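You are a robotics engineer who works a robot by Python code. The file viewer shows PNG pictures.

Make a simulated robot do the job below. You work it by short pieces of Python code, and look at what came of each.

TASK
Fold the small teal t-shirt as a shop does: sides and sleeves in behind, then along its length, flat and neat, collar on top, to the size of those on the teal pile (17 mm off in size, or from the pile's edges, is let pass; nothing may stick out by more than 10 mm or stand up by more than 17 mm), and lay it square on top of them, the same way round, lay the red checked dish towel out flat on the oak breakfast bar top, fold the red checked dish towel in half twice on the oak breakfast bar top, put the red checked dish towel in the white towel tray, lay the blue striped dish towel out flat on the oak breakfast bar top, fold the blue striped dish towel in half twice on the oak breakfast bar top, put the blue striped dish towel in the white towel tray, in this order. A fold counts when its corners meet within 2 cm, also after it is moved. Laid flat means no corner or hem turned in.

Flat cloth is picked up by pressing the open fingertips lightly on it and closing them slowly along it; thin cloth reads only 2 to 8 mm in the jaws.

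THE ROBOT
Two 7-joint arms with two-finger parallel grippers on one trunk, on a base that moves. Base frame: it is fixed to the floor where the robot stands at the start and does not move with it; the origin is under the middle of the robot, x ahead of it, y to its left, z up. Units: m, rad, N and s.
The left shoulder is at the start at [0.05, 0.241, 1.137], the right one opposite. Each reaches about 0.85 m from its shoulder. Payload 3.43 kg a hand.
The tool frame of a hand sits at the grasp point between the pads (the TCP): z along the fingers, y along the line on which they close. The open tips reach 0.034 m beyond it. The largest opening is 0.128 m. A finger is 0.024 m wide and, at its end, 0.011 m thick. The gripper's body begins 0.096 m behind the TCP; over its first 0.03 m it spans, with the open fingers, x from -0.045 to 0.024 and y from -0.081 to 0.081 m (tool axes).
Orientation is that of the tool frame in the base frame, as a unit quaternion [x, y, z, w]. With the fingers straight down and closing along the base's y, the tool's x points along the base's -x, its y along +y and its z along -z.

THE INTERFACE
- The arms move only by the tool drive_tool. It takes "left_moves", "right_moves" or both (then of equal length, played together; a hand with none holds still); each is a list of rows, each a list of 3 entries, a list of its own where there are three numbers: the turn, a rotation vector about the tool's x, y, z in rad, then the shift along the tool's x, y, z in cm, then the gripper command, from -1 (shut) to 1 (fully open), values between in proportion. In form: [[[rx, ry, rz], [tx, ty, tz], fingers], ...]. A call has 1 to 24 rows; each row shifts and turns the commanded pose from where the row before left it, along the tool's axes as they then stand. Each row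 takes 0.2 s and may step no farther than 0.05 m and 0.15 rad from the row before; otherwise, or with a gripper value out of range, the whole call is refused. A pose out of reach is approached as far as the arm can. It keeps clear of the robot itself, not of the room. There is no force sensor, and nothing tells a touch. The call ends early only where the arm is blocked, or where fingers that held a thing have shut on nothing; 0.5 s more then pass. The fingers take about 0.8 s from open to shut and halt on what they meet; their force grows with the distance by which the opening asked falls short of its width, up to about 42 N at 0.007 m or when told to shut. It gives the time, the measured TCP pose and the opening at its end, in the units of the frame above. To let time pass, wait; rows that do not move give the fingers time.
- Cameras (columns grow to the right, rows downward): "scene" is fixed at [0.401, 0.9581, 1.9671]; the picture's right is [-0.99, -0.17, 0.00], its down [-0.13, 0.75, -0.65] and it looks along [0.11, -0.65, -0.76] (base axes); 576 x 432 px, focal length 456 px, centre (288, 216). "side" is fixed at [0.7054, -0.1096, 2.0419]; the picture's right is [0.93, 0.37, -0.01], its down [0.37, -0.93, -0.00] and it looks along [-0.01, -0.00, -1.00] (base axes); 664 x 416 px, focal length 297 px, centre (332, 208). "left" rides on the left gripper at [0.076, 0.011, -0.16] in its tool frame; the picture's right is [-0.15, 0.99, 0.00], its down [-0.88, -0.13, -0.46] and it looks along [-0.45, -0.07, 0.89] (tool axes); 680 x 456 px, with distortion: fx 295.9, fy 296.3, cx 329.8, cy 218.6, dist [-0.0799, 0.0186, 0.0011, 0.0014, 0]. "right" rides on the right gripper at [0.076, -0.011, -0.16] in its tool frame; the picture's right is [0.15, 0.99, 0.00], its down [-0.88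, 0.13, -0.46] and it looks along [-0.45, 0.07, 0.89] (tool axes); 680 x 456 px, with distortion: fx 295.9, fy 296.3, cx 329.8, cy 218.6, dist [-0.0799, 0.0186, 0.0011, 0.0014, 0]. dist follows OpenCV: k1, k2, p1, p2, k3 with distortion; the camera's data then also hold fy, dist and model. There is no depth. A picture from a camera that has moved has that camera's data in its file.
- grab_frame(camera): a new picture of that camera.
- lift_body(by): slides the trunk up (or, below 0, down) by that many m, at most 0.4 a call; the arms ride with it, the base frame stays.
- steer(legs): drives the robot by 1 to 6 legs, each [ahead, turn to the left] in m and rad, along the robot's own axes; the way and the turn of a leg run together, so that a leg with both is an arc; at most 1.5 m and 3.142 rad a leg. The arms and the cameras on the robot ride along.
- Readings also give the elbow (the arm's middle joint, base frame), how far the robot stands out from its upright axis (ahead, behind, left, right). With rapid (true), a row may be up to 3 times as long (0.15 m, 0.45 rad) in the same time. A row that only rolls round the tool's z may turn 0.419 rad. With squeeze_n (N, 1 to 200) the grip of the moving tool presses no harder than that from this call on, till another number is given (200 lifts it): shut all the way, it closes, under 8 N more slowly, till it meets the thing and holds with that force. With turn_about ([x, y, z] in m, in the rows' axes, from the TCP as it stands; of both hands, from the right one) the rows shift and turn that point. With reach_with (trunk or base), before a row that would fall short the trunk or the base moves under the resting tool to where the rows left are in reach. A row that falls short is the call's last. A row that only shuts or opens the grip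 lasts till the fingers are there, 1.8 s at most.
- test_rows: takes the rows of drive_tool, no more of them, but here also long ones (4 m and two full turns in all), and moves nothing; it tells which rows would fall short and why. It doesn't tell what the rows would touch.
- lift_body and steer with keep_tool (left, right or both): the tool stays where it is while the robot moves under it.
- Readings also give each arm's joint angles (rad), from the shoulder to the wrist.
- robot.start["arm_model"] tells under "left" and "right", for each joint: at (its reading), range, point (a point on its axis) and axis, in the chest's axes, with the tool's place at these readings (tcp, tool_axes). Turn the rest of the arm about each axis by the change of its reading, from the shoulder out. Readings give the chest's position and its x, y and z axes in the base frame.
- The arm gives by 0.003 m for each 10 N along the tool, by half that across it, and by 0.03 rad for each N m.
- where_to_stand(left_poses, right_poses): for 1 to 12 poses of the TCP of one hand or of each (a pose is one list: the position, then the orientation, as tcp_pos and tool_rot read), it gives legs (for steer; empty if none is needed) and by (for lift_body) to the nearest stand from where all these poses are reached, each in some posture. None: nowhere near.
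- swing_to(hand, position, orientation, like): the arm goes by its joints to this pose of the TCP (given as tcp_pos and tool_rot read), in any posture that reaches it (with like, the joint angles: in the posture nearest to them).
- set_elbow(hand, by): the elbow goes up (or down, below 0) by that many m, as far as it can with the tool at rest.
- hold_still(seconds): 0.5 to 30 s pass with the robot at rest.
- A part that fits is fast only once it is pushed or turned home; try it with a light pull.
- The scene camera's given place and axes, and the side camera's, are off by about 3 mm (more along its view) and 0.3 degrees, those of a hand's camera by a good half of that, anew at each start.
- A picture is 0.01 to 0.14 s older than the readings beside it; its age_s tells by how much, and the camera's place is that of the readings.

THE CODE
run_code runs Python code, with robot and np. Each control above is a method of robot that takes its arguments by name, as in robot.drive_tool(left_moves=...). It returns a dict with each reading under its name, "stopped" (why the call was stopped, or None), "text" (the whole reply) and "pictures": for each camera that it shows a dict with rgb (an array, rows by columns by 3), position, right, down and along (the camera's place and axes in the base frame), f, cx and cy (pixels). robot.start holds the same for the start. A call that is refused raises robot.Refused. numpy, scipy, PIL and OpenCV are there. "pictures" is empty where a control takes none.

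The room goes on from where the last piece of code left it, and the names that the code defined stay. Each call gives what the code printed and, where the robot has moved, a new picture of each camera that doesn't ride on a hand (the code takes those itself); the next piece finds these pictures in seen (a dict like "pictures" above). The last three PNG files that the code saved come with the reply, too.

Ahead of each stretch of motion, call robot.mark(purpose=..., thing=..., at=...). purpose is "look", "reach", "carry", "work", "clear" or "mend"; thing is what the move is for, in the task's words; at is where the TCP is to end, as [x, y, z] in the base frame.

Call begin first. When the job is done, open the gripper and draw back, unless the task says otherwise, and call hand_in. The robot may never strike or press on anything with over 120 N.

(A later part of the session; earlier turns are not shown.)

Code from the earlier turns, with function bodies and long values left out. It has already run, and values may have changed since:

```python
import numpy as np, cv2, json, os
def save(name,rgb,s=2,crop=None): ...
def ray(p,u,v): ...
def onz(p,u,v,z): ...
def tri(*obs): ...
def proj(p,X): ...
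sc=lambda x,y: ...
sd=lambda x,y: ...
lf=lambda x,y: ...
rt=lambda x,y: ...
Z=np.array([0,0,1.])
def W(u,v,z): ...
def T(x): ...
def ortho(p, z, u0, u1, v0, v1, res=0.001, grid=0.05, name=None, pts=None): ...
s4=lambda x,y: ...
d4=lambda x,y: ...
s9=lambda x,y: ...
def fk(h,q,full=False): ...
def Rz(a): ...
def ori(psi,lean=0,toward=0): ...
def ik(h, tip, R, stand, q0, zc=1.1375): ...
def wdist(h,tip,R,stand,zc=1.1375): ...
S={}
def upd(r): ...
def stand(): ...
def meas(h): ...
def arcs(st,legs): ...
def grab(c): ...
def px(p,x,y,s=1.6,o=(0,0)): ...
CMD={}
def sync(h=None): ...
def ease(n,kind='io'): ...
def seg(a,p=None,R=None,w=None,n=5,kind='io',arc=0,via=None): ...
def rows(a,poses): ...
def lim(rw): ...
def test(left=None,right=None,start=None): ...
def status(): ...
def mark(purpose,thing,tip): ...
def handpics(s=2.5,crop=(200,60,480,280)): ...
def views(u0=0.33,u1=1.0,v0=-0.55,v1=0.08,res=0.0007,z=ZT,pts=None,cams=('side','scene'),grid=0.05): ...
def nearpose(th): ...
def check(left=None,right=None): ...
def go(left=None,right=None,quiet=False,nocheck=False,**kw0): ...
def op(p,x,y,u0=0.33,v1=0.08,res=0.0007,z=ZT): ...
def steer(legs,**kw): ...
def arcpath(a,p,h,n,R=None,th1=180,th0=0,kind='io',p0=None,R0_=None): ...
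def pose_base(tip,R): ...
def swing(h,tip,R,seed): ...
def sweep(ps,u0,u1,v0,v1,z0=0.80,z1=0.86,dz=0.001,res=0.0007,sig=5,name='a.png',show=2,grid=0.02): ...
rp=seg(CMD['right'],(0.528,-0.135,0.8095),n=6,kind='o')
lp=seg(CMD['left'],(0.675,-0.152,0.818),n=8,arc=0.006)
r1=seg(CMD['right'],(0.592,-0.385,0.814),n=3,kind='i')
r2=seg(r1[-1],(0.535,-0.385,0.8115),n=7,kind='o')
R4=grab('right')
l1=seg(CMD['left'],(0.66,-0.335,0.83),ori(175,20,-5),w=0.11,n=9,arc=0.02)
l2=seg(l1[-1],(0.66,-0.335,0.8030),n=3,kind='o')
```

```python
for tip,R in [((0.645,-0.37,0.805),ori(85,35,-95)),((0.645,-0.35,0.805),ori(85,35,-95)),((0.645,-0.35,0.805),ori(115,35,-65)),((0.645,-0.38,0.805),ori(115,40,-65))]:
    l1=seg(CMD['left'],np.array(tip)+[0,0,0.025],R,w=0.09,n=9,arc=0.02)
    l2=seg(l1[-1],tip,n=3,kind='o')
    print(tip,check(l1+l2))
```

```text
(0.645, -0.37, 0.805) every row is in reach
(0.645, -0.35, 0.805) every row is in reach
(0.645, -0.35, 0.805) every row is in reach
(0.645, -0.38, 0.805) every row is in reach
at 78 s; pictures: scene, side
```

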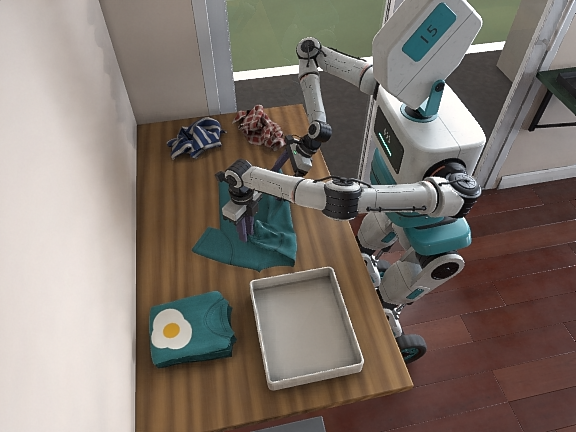

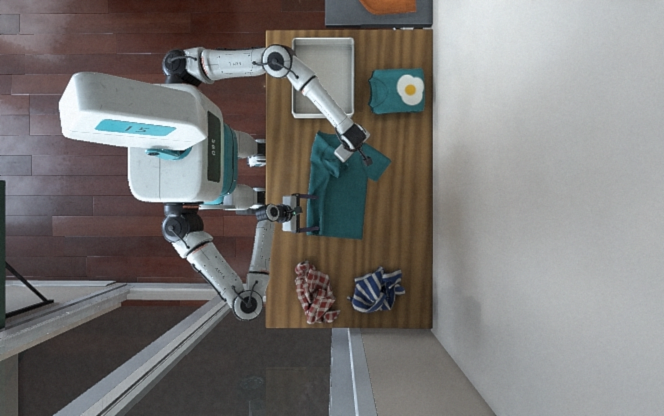

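```python
tip=(0.655,-0.375,0.805)
l1=seg(CMD['left'],np.array(tip)+[0,0,0.025],ori(115,40,-65),w=0.09,n=9,arc=0.02)
l2=seg(l1[-1],tip,n=3,kind='o')
go(l1+l2)
r2=seg(CMD['right'],(0.508,-0.383,0.8105),ori(180,32,0),n=5)
go(right=r2)
R4=grab('right');ortho(R4,0.81,0.44,0.72,-0.54,-0.22,0.0004,0.02,name='c.png');
Vw=views(0.38,0.88,-0.55,0.0,0.0006,cams=('side',))
L4=grab('left');save('b.png',L4['rgb'][:300],1.8)
```

```text
left tip [ 0.6566 -0.3759  0.8097] err mm [ 1.6 -0.9  4.7] rot err [-0.006 -0.003 -0.001] w 0.0899 q [1.545, -0.021, -1.97, 1.169, -1.48, 0.489, 0.07] elb [0.46 0.03 1.12]
right tip [ 0.5347 -0.3854  0.8125] err mm [-0.3 -0.4  1. ] rot err [ 0.001  0.001 -0.003] w 0.1149 q [1.688, 0.913, -2.157, 2.395, -2.548, 1.232, 1.763] elb [ 0.35 -0.66  1.15]
stand [ 0.0947 -0.1851  0.0001] chest z 1.1386 t 80.2
left tip [ 0.6566 -0.3757  0.8098] err mm [ 1.6 -0.7  4.8] rot err [-0.01  -0.005  0.   ] w 0.0899 q [1.545, -0.017, -1.972, 1.175, -1.484, 0.485, 0.073] elb [0.46 0.03 1.12]
right tip [ 0.5076 -0.3838  0.8109] err mm [-0.4 -0.8  0.4] rot err [-0.002 -0.003  0.002] w 0.1149 q [1.684, 0.929, -2.15, 2.456, -2.508, 1.269, 1.761] elb [ 0.34 -0.66  1.15]
stand [ 0.0948 -0.1851  0.0001] chest z 1.1384 t 81.7
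at 82 s; pictures: scene, side, c.png, a.png, b.png
```

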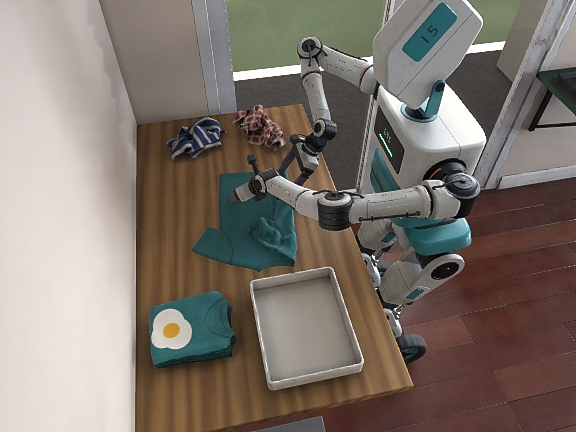

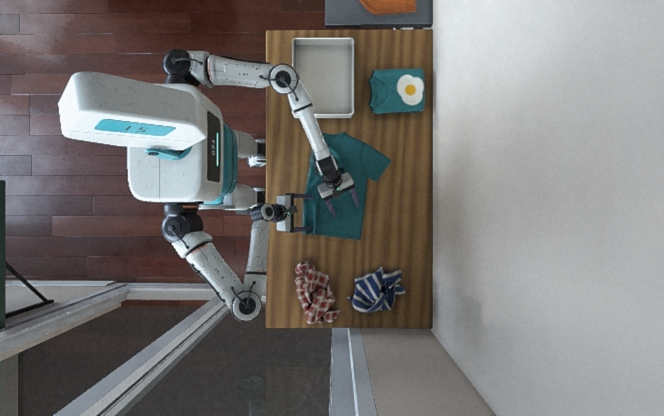

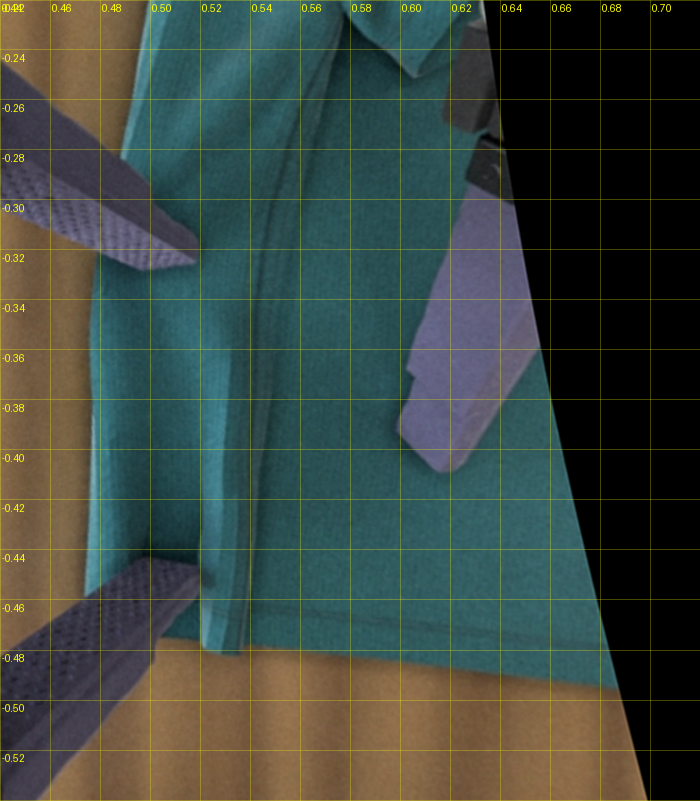

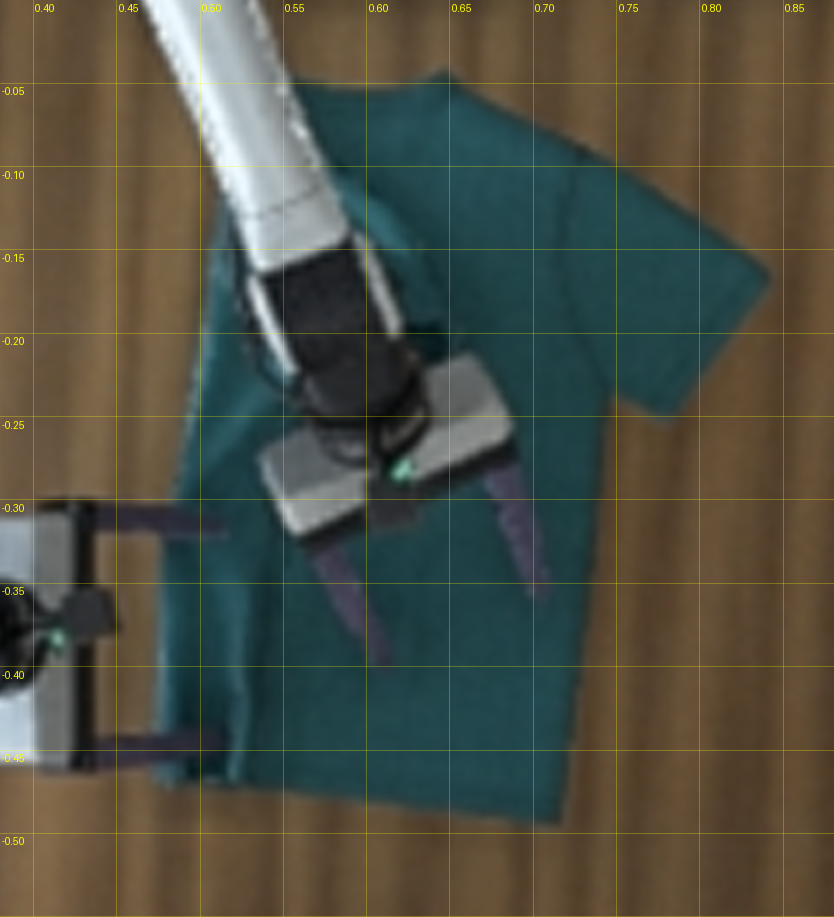

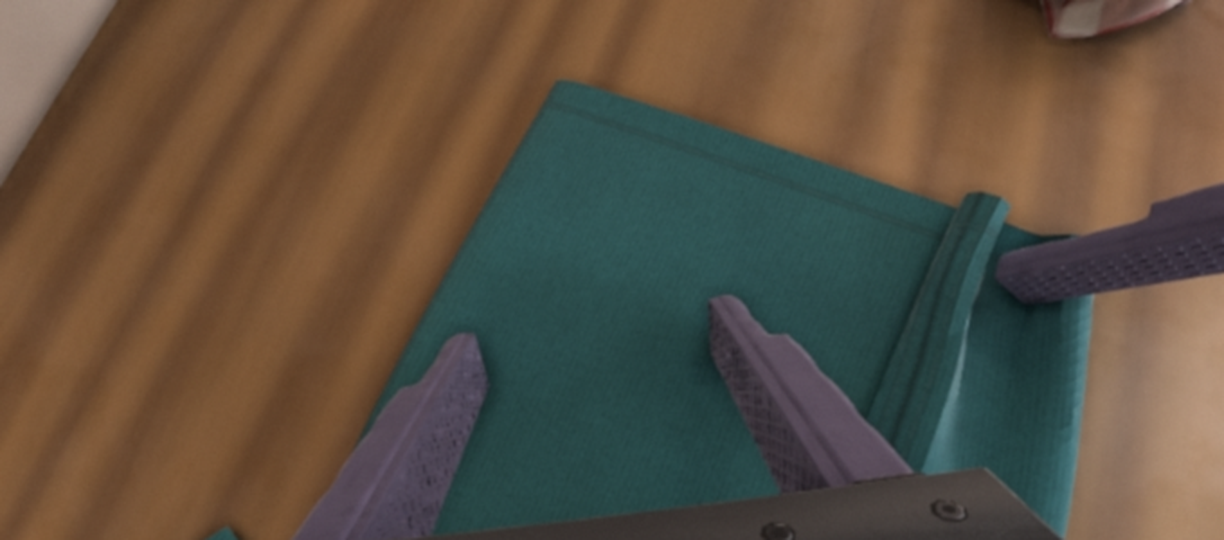

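```python
r2=seg(CMD['right'],(0.505,-0.383,0.85),ori(180,25,0),n=4)
go(right=r2)
R4=grab('right');ortho(R4,0.81,0.44,0.72,-0.54,-0.22,0.0004,0.02,name='c.png');
L4=grab('left');save('b.png',L4['rgb'][:300],1.8)
p=grab('scene');save('a.png',p['rgb'],7,(185,160,325,280))
```

```text
left tip [ 0.6566 -0.3759  0.8098] err mm [ 1.6 -0.9  4.8] rot err [-0.01  -0.005  0.   ] w 0.0899 q [1.548, -0.017, -1.972, 1.176, -1.484, 0.487, 0.075] elb [0.46 0.03 1.12]
right tip [ 0.5054 -0.3833  0.8489] err mm [ 0.4 -0.3 -1.1] rot err [-0.008 -0.004  0.003] w 0.1149 q [1.866, 0.934, -2.079, 2.423, -2.121, 1.25, 1.595] elb [ 0.34 -0.66  1.18]
stand [ 0.0948 -0.1851  0.0001] chest z 1.137 t 84.1
at 84 s; pictures: scene, side, c.png, b.png, a.png
```

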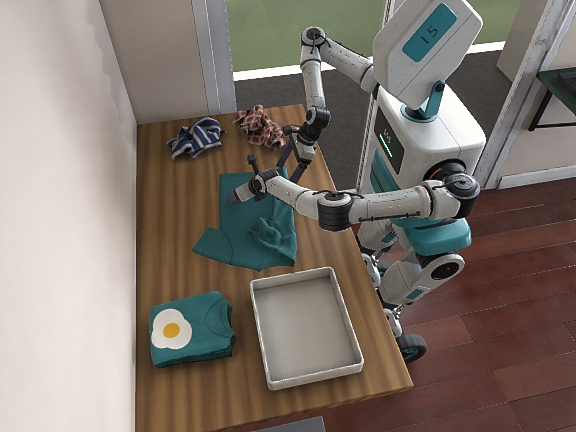

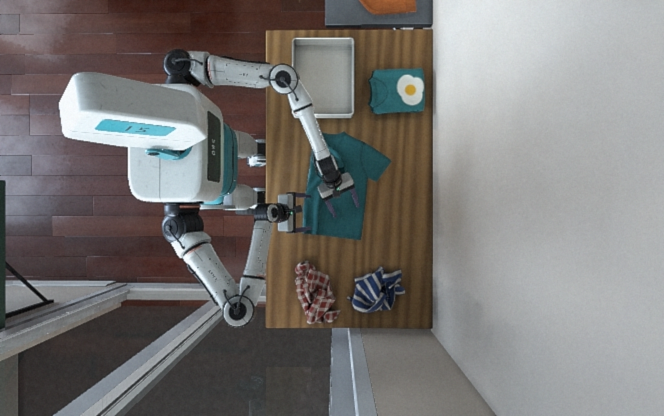

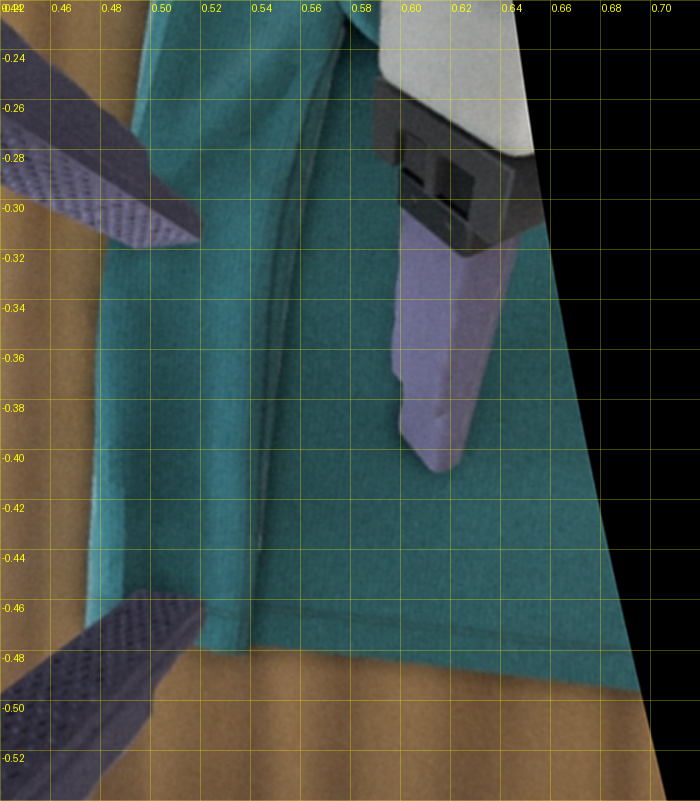

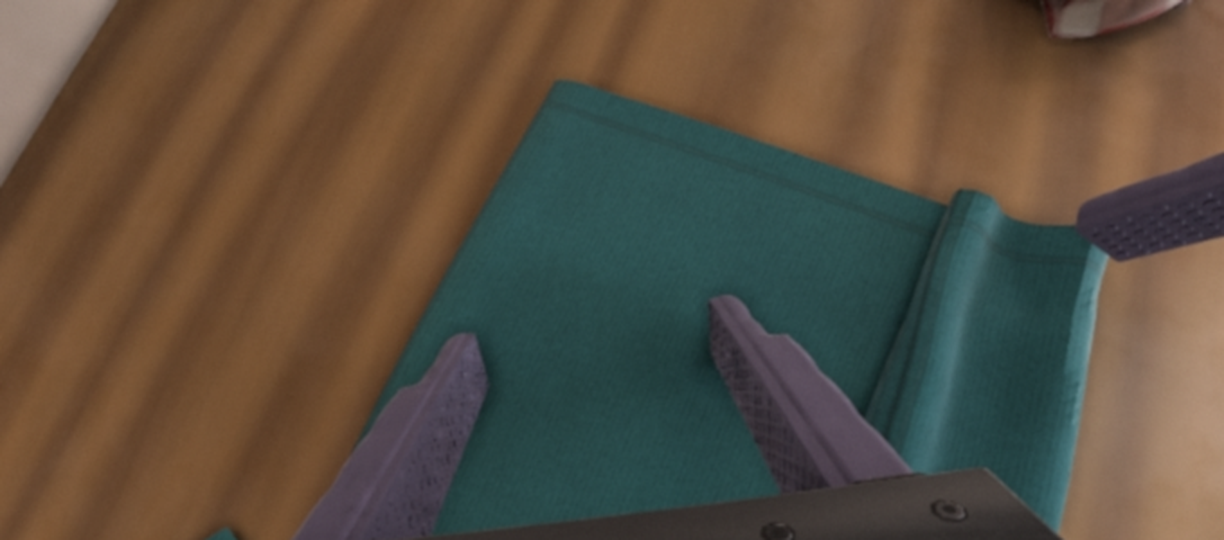

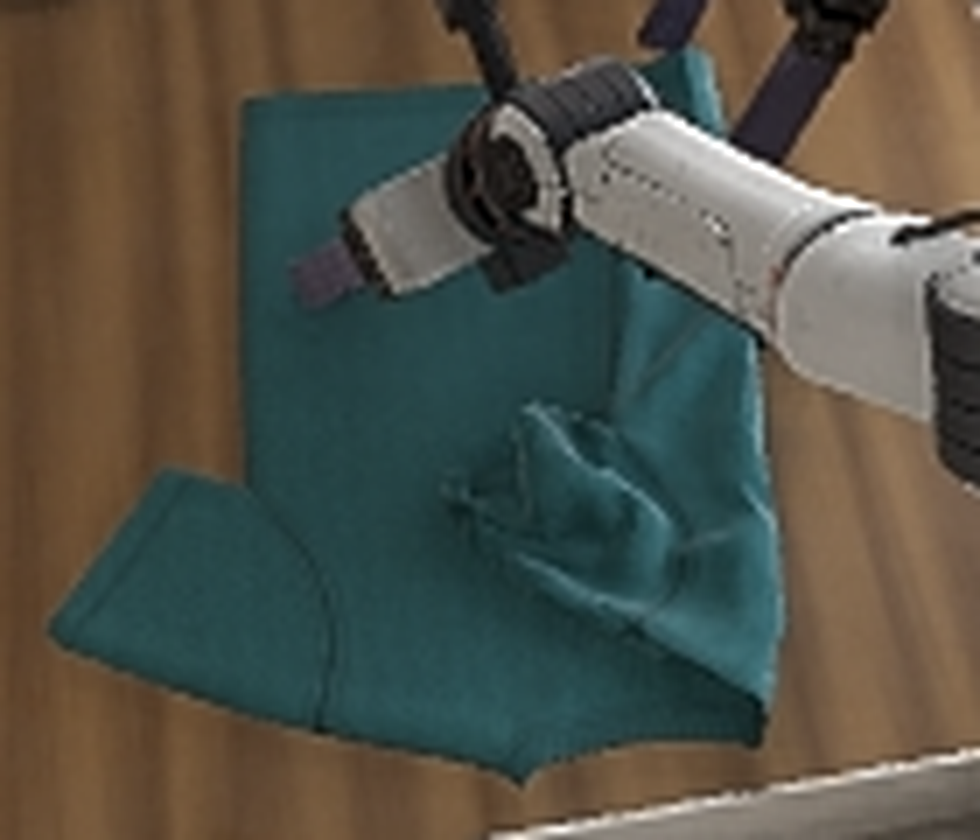

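```python
l0=seg(CMD['left'],(0.66,-0.35,0.86),n=3,kind='i')
l1=seg(l0[-1],(0.705,-0.17,0.835),ori(175,8,-5),w=0.11,n=9,arc=0.02,kind='l')
l2=seg(l1[-1],(0.705,-0.17,0.8015),n=3,kind='o')
r1=seg(CMD['right'],(0.50,-0.33,0.87),n=5,kind='i')
r2=seg(r1[-1],(0.565,-0.125,0.85),ori(175,35,-5),w=0.05,n=10,arc=0.01,kind='o')
go(l0+l1+l2,r1+r2)
R4=grab('right');ortho(R4,0.812,0.46,0.74,-0.30,-0.0,0.0004,0.02,name='c.png');
Vw=views(0.38,0.88,-0.55,0.0,0.0006)
```

```text
left tip [ 0.7058 -0.1698  0.8037] err mm [0.8 0.2 2.2] rot err [-0.002 -0.004  0.002] w 0.1098 q [1.677, -0.045, -2.126, 0.86, -1.206, 1.126, 0.75] elb [0.46 0.03 1.16]
right tip [ 0.5656 -0.1255  0.8478] err mm [ 0.6 -0.5 -2.2] rot err [-0.009  0.003  0.   ] w 0.05 q [1.695, -0.051, -1.899, 1.768, -2.089, 1.456, 2.009] elb [ 0.45 -0.39  1.17]
stand [ 0.0947 -0.1851  0.0001] chest z 1.1391 t 87.5
at 88 s; pictures: scene, side, c.png, a.png, b.png
```

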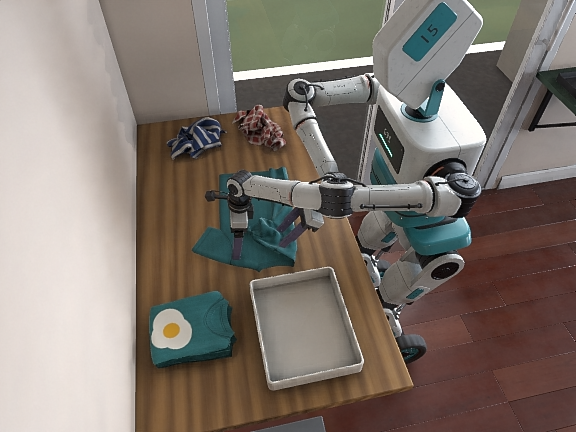

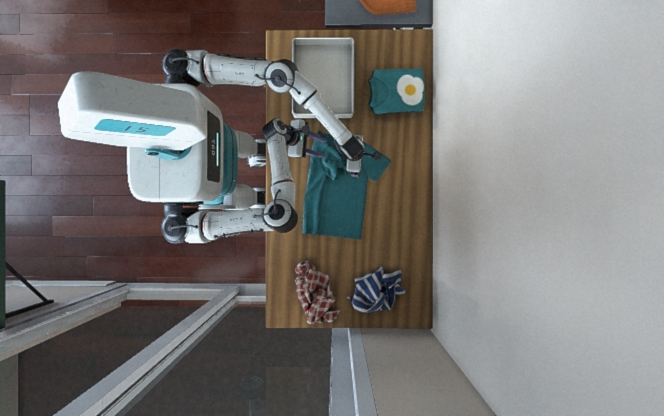

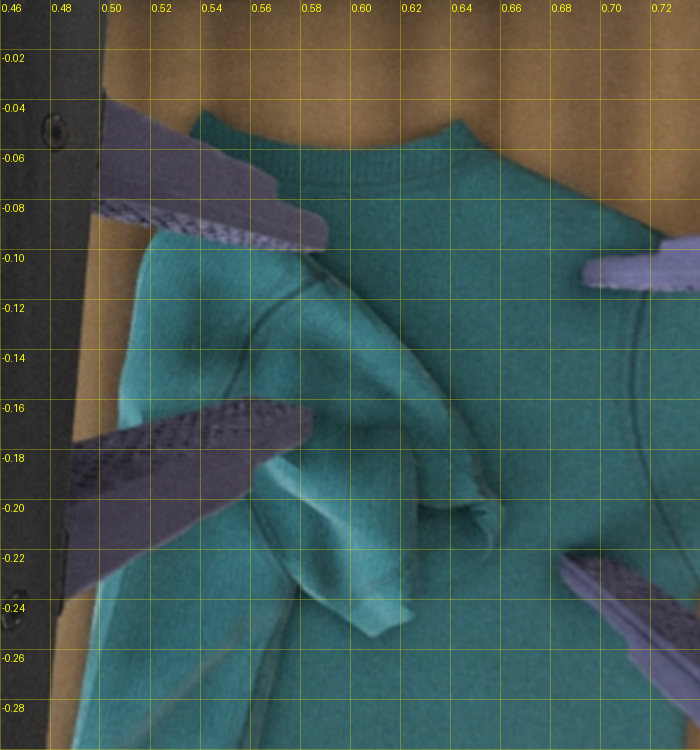

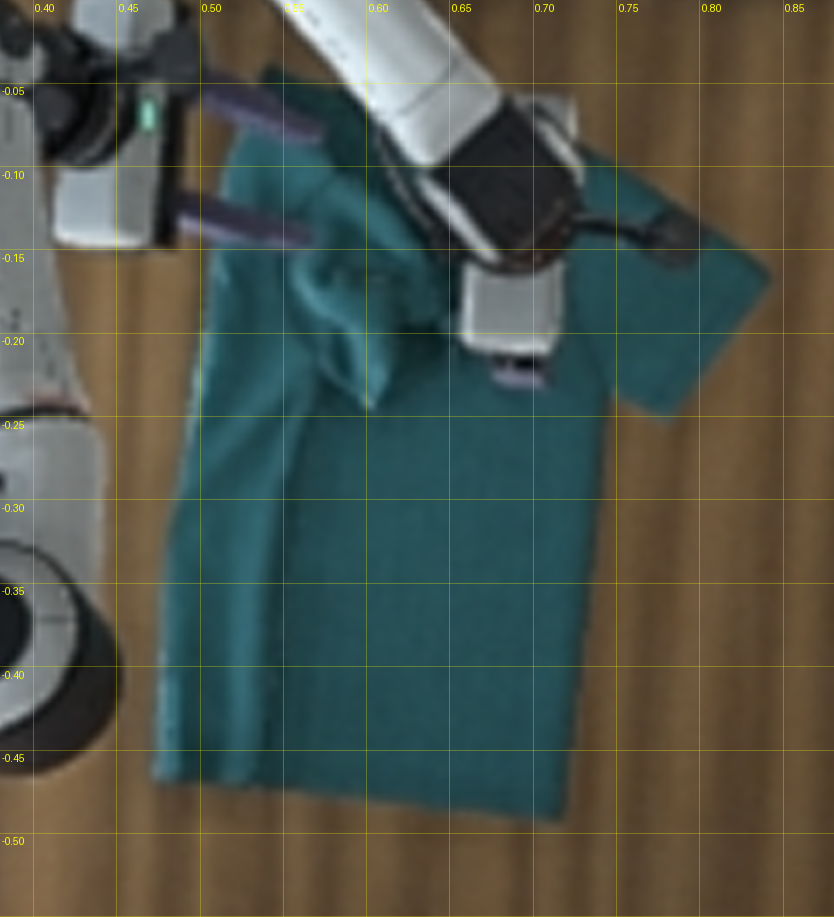

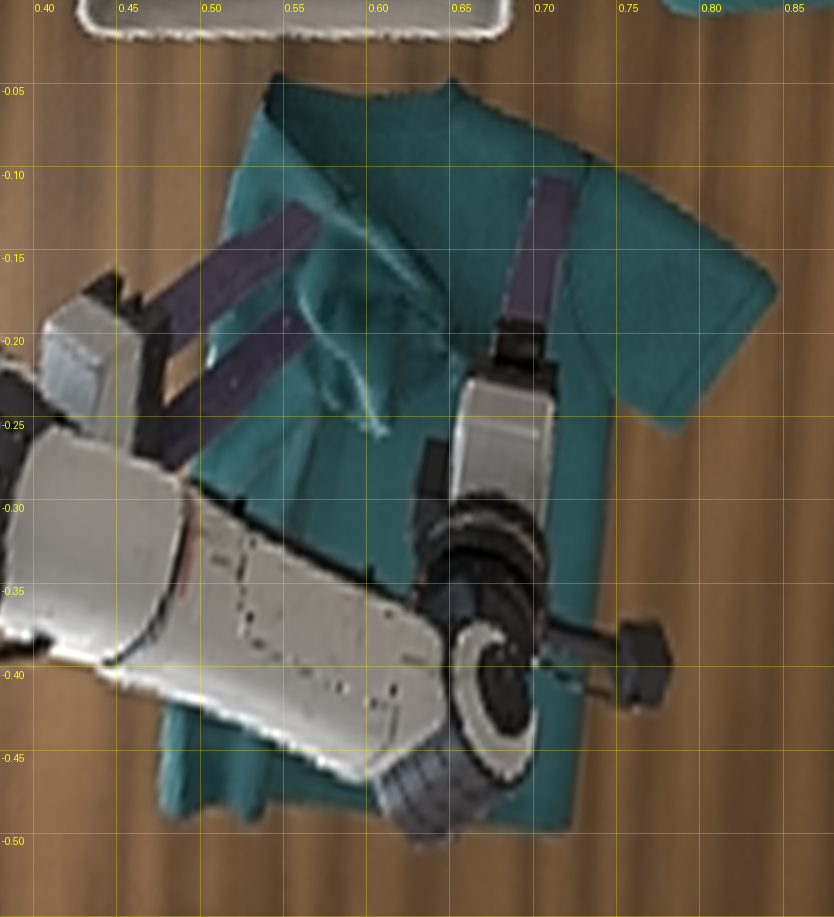

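```python
mark('work','small teal t-shirt',(0.54,-0.103,0.811))
r1=seg(CMD['right'],(0.578,-0.118,0.8115),w=0.016,n=5,kind='o')
r2=seg(r1[-1],(0.542,-0.104,0.8115),n=7)
go(right=r1+r2)
R4=grab('right');ortho(R4,0.812,0.46,0.74,-0.30,-0.0,0.0004,0.02,name='c.png');
Vw=views(0.38,0.88,-0.55,0.0,0.0006)
```

```text
left tip [ 0.7059 -0.1699  0.8037] err mm [0.9 0.1 2.2] rot err [-0.001 -0.004  0.   ] w 0.1098 q [1.681, -0.045, -2.124, 0.862, -1.204, 1.127, 0.75] elb [0.46 0.03 1.16]
right tip [ 0.5445 -0.1053  0.8111] err mm [ 2.5 -1.3 -0.4] rot err [-0.004 -0.009 -0.002] w 0.016 q [1.627, -0.148, -1.957, 1.73, -2.147, 1.459, 2.101] elb [ 0.45 -0.36  1.15]
stand [ 0.0948 -0.1851  0.0001] chest z 1.1374 t 90.4
at 90 s; pictures: scene, side, c.png, a.png, b.png
```

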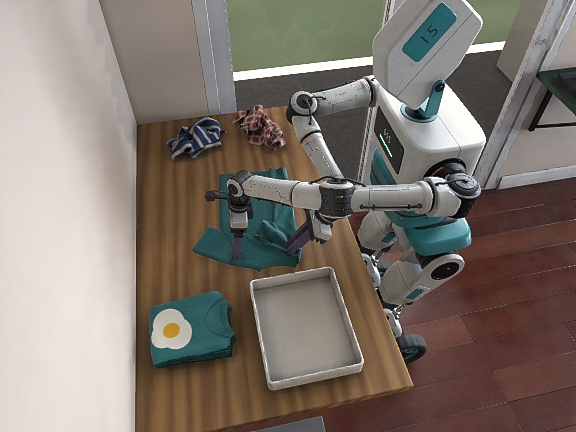

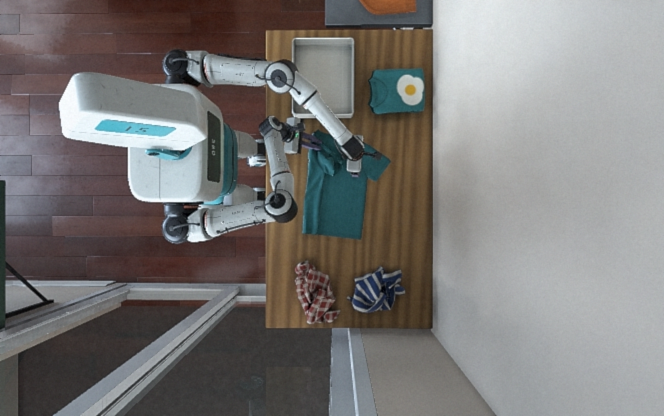

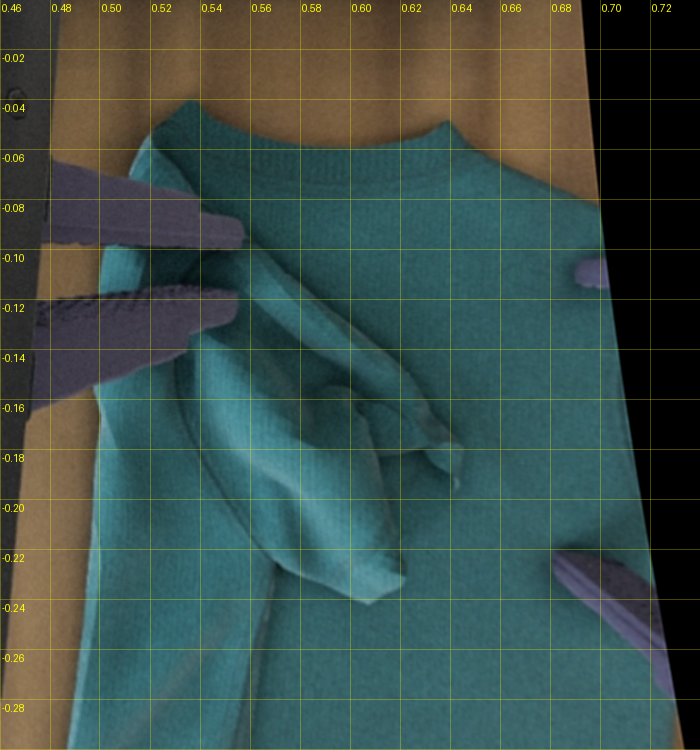

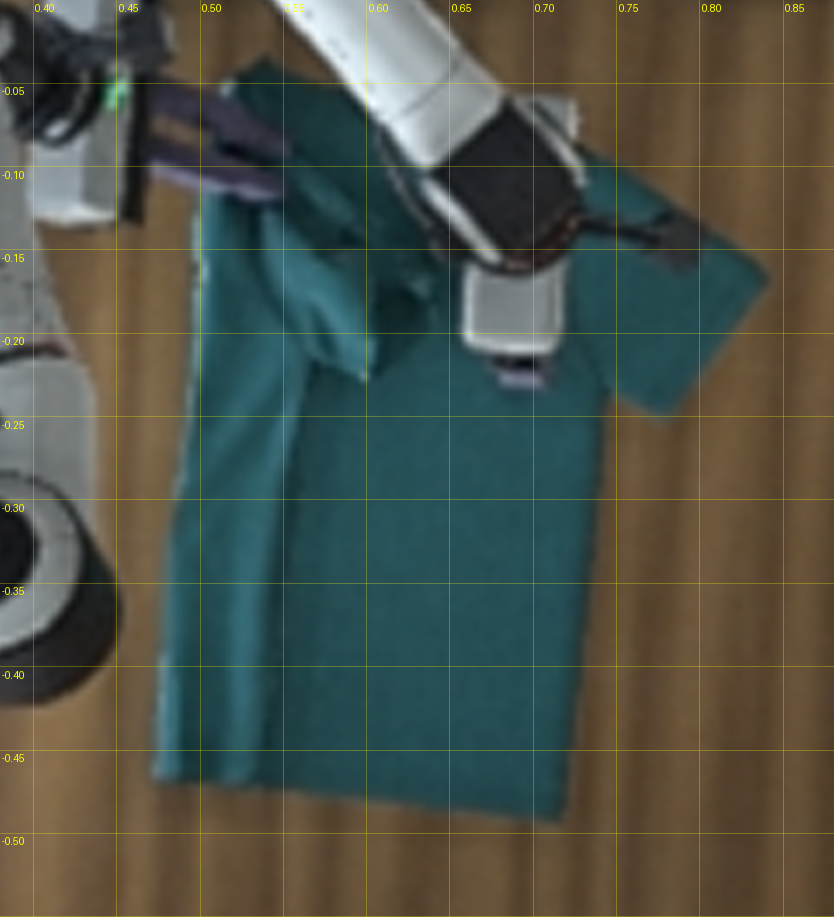

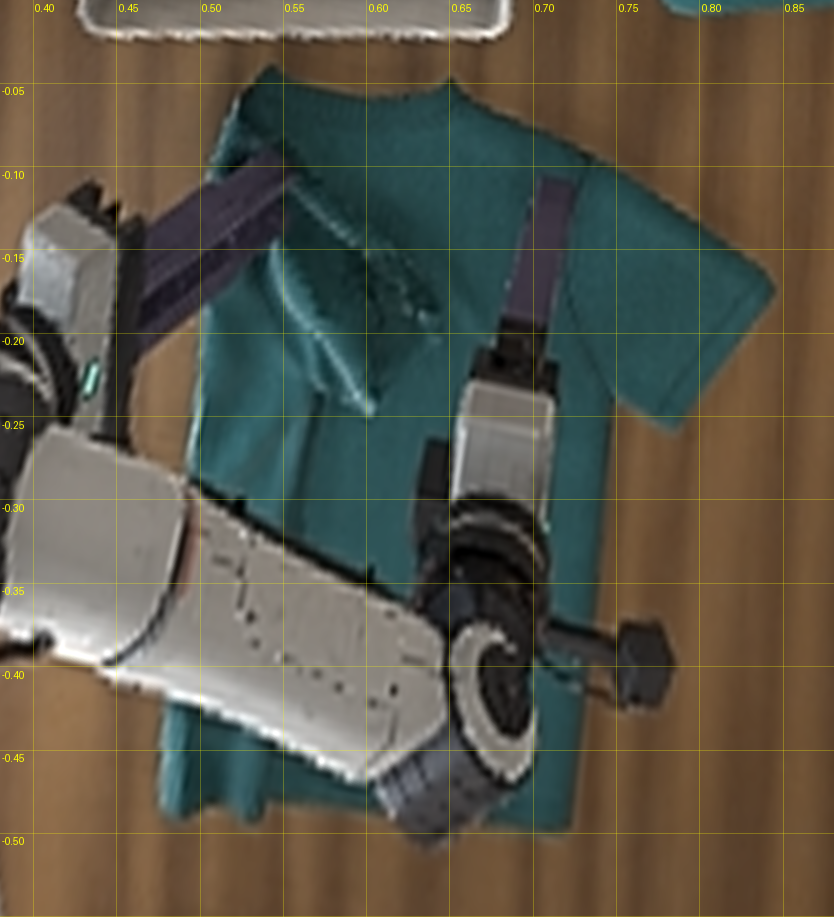

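```python
mark('work','small teal t-shirt',(0.605,-0.205,0.813))
r1=seg(CMD['right'],(0.545,-0.12,0.855),n=3,kind='i')
r2=seg(r1[-1],(0.597,-0.20,0.855),ori(200,35,20),w=0.022,n=5,arc=0.008,kind='l')
r3=seg(r2[-1],(0.603,-0.205,0.812),n=4,kind='o');r3+=[r3[-1]]
r4=seg(r3[-1],(0.585,-0.22,0.87),n=4)
go(right=r1+r2+r3+r4)
R4=grab('right');save('c.png',R4['rgb'][:300],2)
Vw=views(0.38,0.88,-0.55,0.0,0.0006)
```

```text
left tip [ 0.706  -0.17    0.8037] err mm [ 1.  -0.   2.2] rot err [-0.001 -0.004  0.   ] w 0.1098 q [1.679, -0.045, -2.124, 0.86, -1.206, 1.126, 0.75] elb [0.46 0.03 1.16]
right tip [ 0.5853 -0.2208  0.8687] err mm [ 0.3 -0.8 -1.3] rot err [-0.004 -0.004  0.   ] w 0.0219 q [1.833, 0.475, -2.016, 2.119, -2.204, 1.063, 1.534] elb [ 0.42 -0.55  1.2 ]
stand [ 0.0948 -0.1851  0.0001] chest z 1.1382 t 94.1
at 94 s; pictures: scene, side, c.png, a.png, b.png
```

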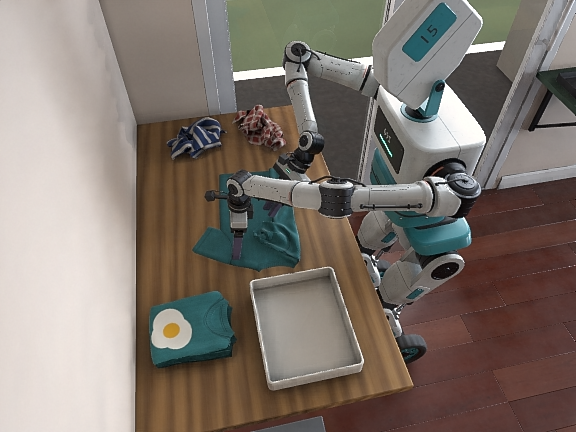

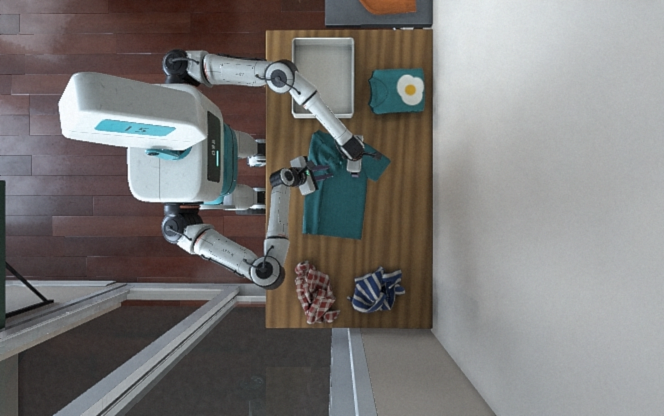

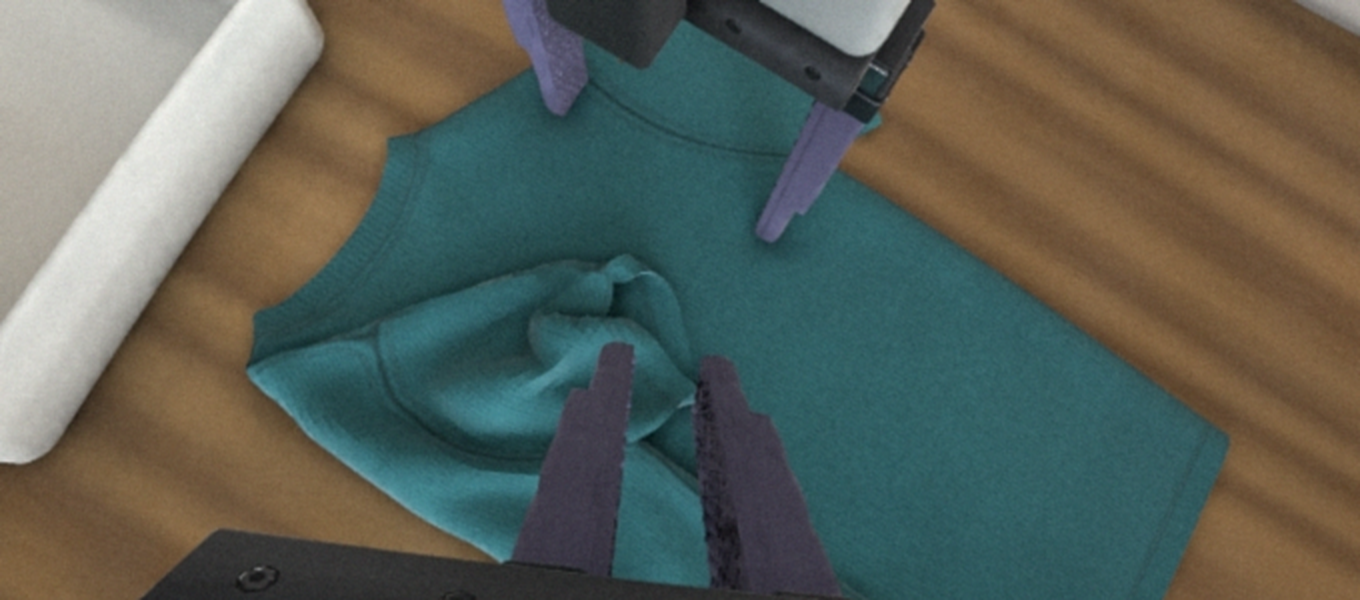

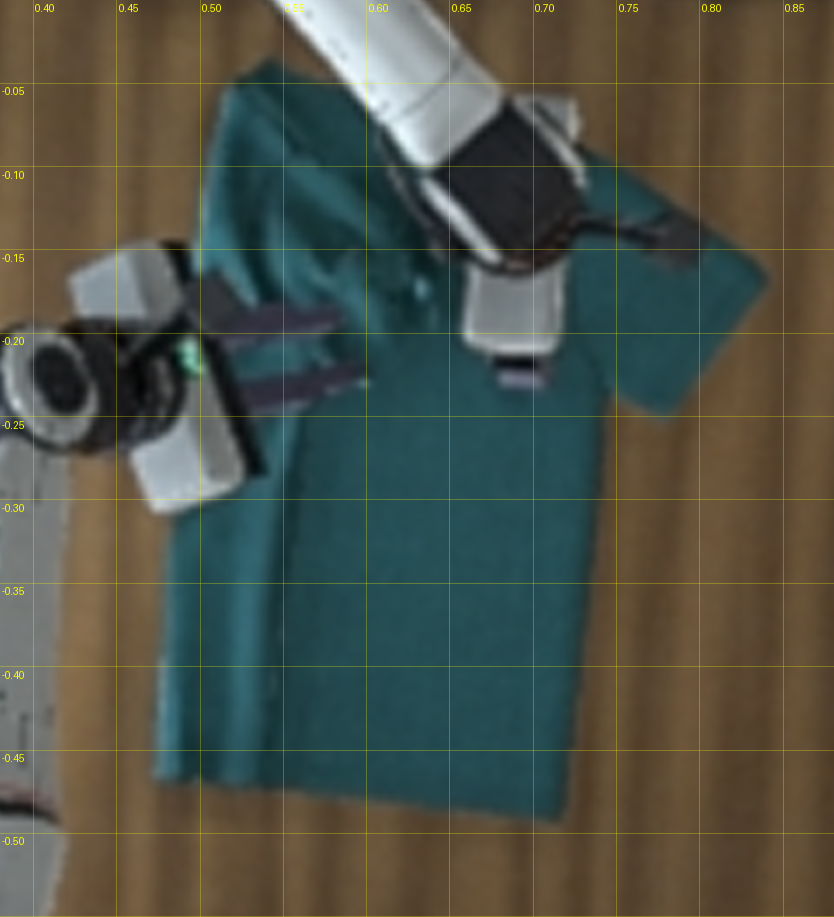

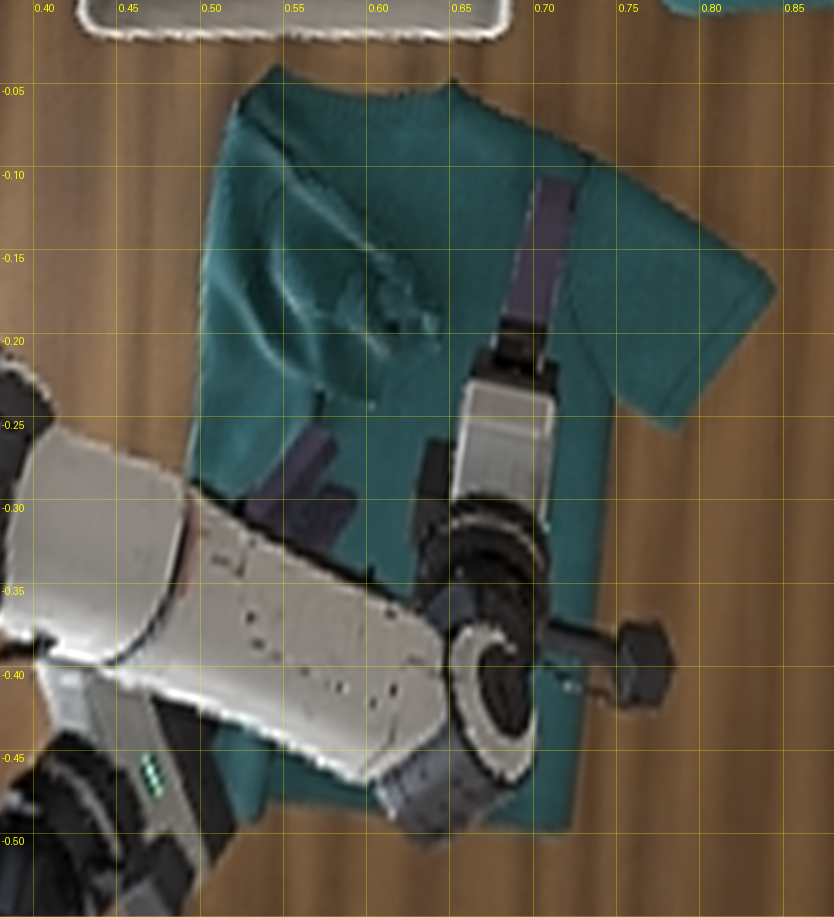

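```python
mark('reach','small teal t-shirt',(0.815,-0.158,0.803))
go(seg(CMD['left'],(0.72,-0.09,0.87),ori(140),w=0.07,n=6,kind='i'),seg(CMD['right'],(0.61,-0.32,0.88),ori(235,15,20),w=0.032,n=6,kind='i'),quiet=True)
steer([[0.083,-0.22]])
lp=seg(CMD['left'],(0.815,-0.158,0.835),ori(84.3),w=0.040,n=8,kind='o')
rp=seg(CMD['right'],(0.6945,-0.478,0.835),ori(264.3),w=0.033,n=8,kind='o')
go(lp,rp)
L5,R5=handpics(1.2,(0,0,680,300))
ortho(L5,0.803,0.68,0.88,-0.28,-0.06,0.0003,0.02,name='a.png');
ortho(R5,0.803,0.46,0.76,-0.53,-0.33,0.0003,0.02,name='b.png');
```

```text
Traceback (most recent call last):
  File "code44", line 3, in <module>
    go(seg(CMD['left'],(0.72,-0.09,0.87),ori(140),w=0.07,n=6,kind='i'),seg(CMD['right'],(0.61,-0.32,0.88),ori(235,15,20),w=0.032,n=6,kind='i'),quiet=True)
    ~~^^^^^^^^^^^^^^^^^^^^^^^^^^^^^^^^^^^^^^^^^^^^^^^^^^^^^^^^^^^^^^^^^^^^^^^^^^^^^^^^^^^^^^^^^^^^^^^^^^^^^^^^^^^^^^^^^^^^^^^^^^^^^^^^^^^^^^^^^^^^^^^^^^^^
  File "code16", line 21, in go
    r=upd(robot.drive_tool(**kw));CMD.update(new)
          ~~~~~~~~~~~~~~~~^^^^^^
Refused: row 6 steps farther than a row can; nothing moved
at 94 s; pictures: scene, side
```

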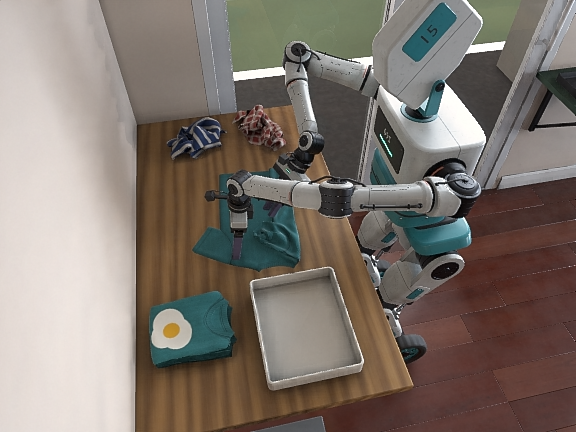

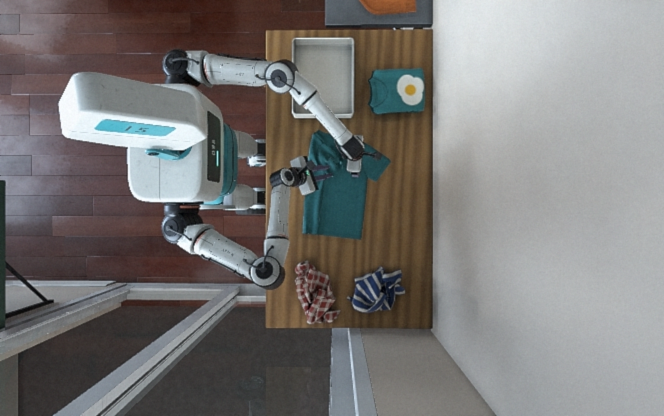

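```python
_go=go
def go(left=None,right=None,**kw):
    n=max(len(left or []),len(right or []))
    P_={h:[CMD[h]]+ps+[ps[-1]]*(n-len(ps)) for h,ps in (('left',left),('right',right)) if ps}
    out={h:[] for h in P_}
    for i in range(n):
        k=1
        if not kw.get('rapid'):
            for h,ps in P_.items():
                a,b=lim(rows(ps[i],[ps[i+1]]));k=max(k,int(np.ceil(max(a/0.148,b/4.9))))
        for h,ps in P_.items():
            out[h]+=seg(ps[i],*ps[i+1],n=k,kind='l')
    return _go(out.get('left'),out.get('right'),**kw)
def up(h,dz=0.015,n=2,**kw): return seg(CMD[h],CMD[h][0]+Z*dz,n=n,kind='i',**kw)
mark('reach','small teal t-shirt',(0.815,-0.158,0.803))
l0=up('left',0.02)
go(l0+seg(l0[-1],(0.70,-0.06,0.88),ori(135),w=0.07,n=6,kind='l'),seg(CMD['right'],(0.64,-0.35,0.88),ori(245,10,20),w=0.032,n=8,kind='io'),quiet=True)
steer([[0.083,-0.22]])
lp=seg(CMD['left'],(0.815,-0.158,0.835),ori(84.3),w=0.040,n=7,kind='io')
rp=seg(CMD['right'],(0.6945,-0.478,0.835),ori(264.3),w=0.033,n=7,kind='io')
go(lp,rp)
L5,R5=handpics(1.2,(0,0,680,300))
ortho(L5,0.803,0.68,0.88,-0.28,-0.06,0.0003,0.02,name='a.png');
ortho(R5,0.803,0.46,0.76,-0.53,-0.33,0.0003,0.02,name='b.png');
```

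```text
STOPPED stopped in leg 1: the robot was blocked; the commanded pose is now the measured one
left tip [ 0.8142 -0.1578  0.8357] err mm [-0.8  0.2  0.7] rot err [-0.005  0.001  0.   ] w 0.0403 q [1.684, 0.304, -1.974, 0.916, -1.25, 1.347, -0.888] elb [0.59 0.04 1.16]
right tip [ 0.6937 -0.4778  0.8346] err mm [-0.8  0.2 -0.4] rot err [ 0.001  0.003 -0.002] w 0.0319 q [1.744, 0.401, -1.998, 1.222, -1.288, 1.297, -0.951] elb [ 0.43 -0.61  1.18]
stand [ 0.1788 -0.1913 -0.2279] chest z 1.1391 t 101.7
at 102 s; pictures: scene, side, h.png, a.png, b.png
```

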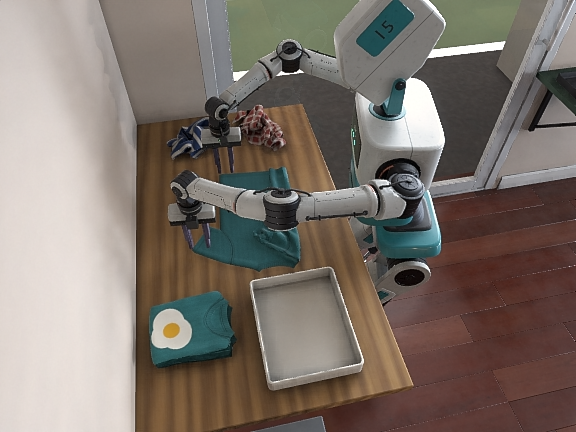

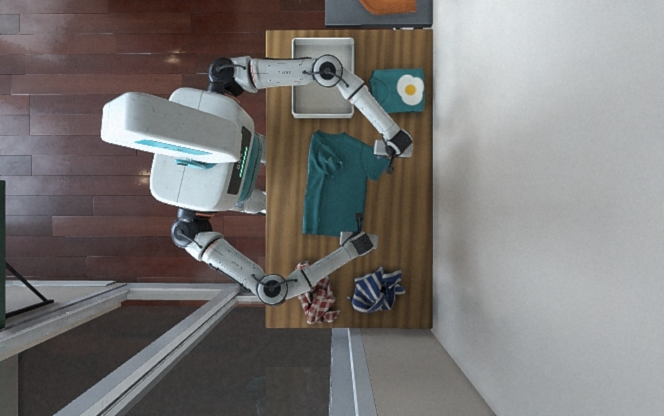

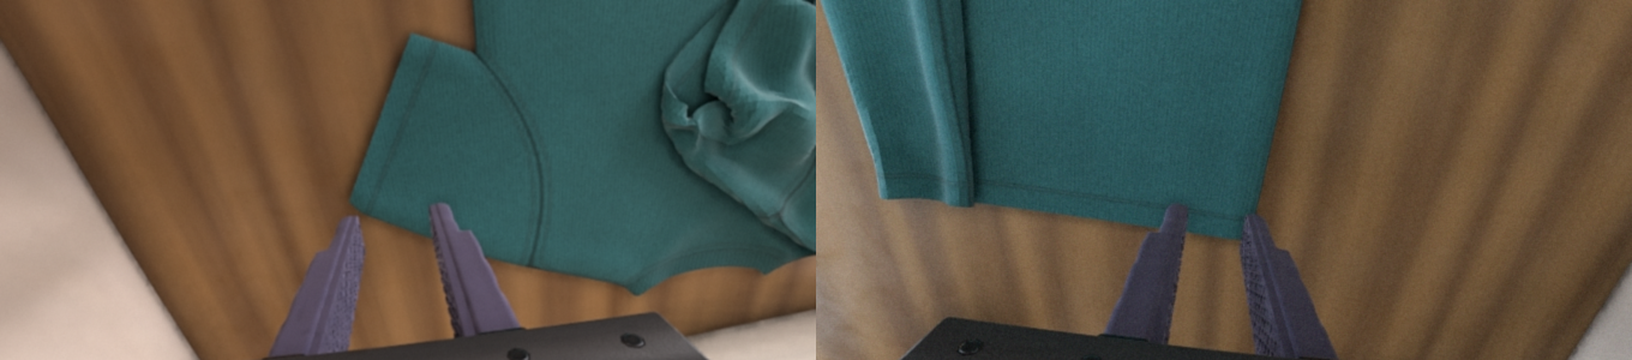

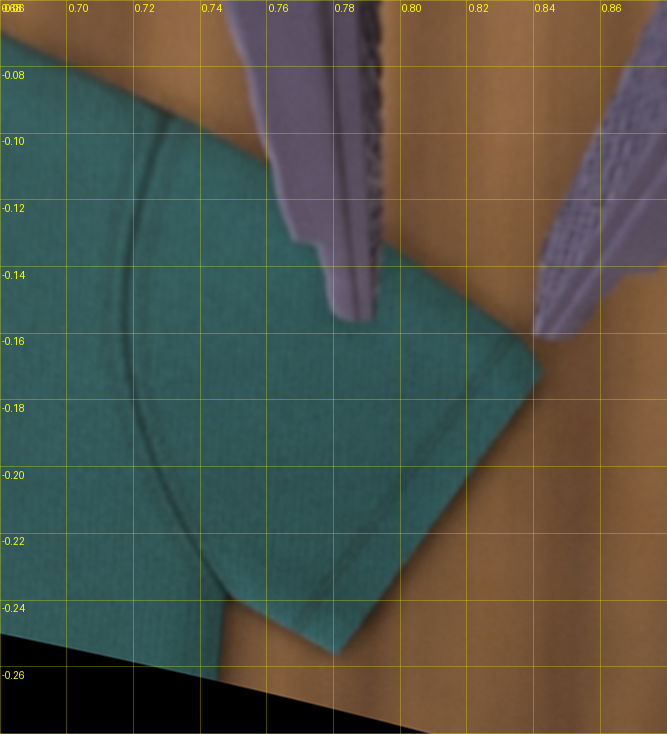

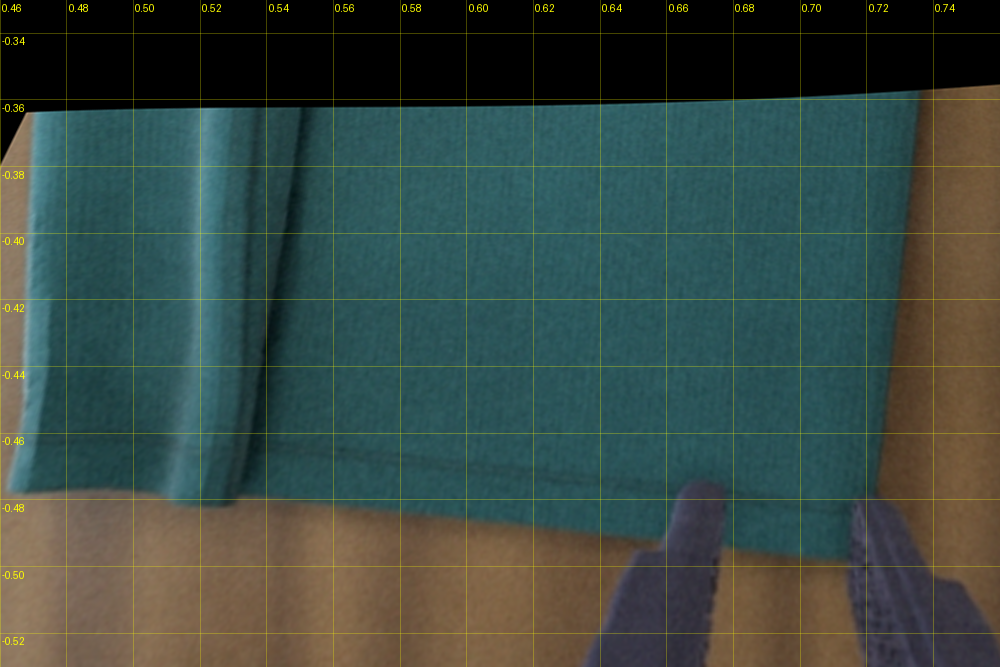

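```python
p=grab('scene');save('a.png',p['rgb'],5,(310,120,470,330))
p2=grab('side');save('b.png',p2['rgb'],6,(190,80,320,250))
save('c.png',L5['rgb'],1.5)
print(S['chest axes'],S['stands out'],S['robot x, y, heading'])
```

```text
[[0.9878, 0.1557, 0.0001], [-0.1557, 0.9878, 0.0], [-0.0001, 0.0, 1.0]] [0.68, 0.28, 0.39, 0.42] [0.2373, -0.1107, 0.155]
at 102 s; pictures: a.png, b.png, c.png
```

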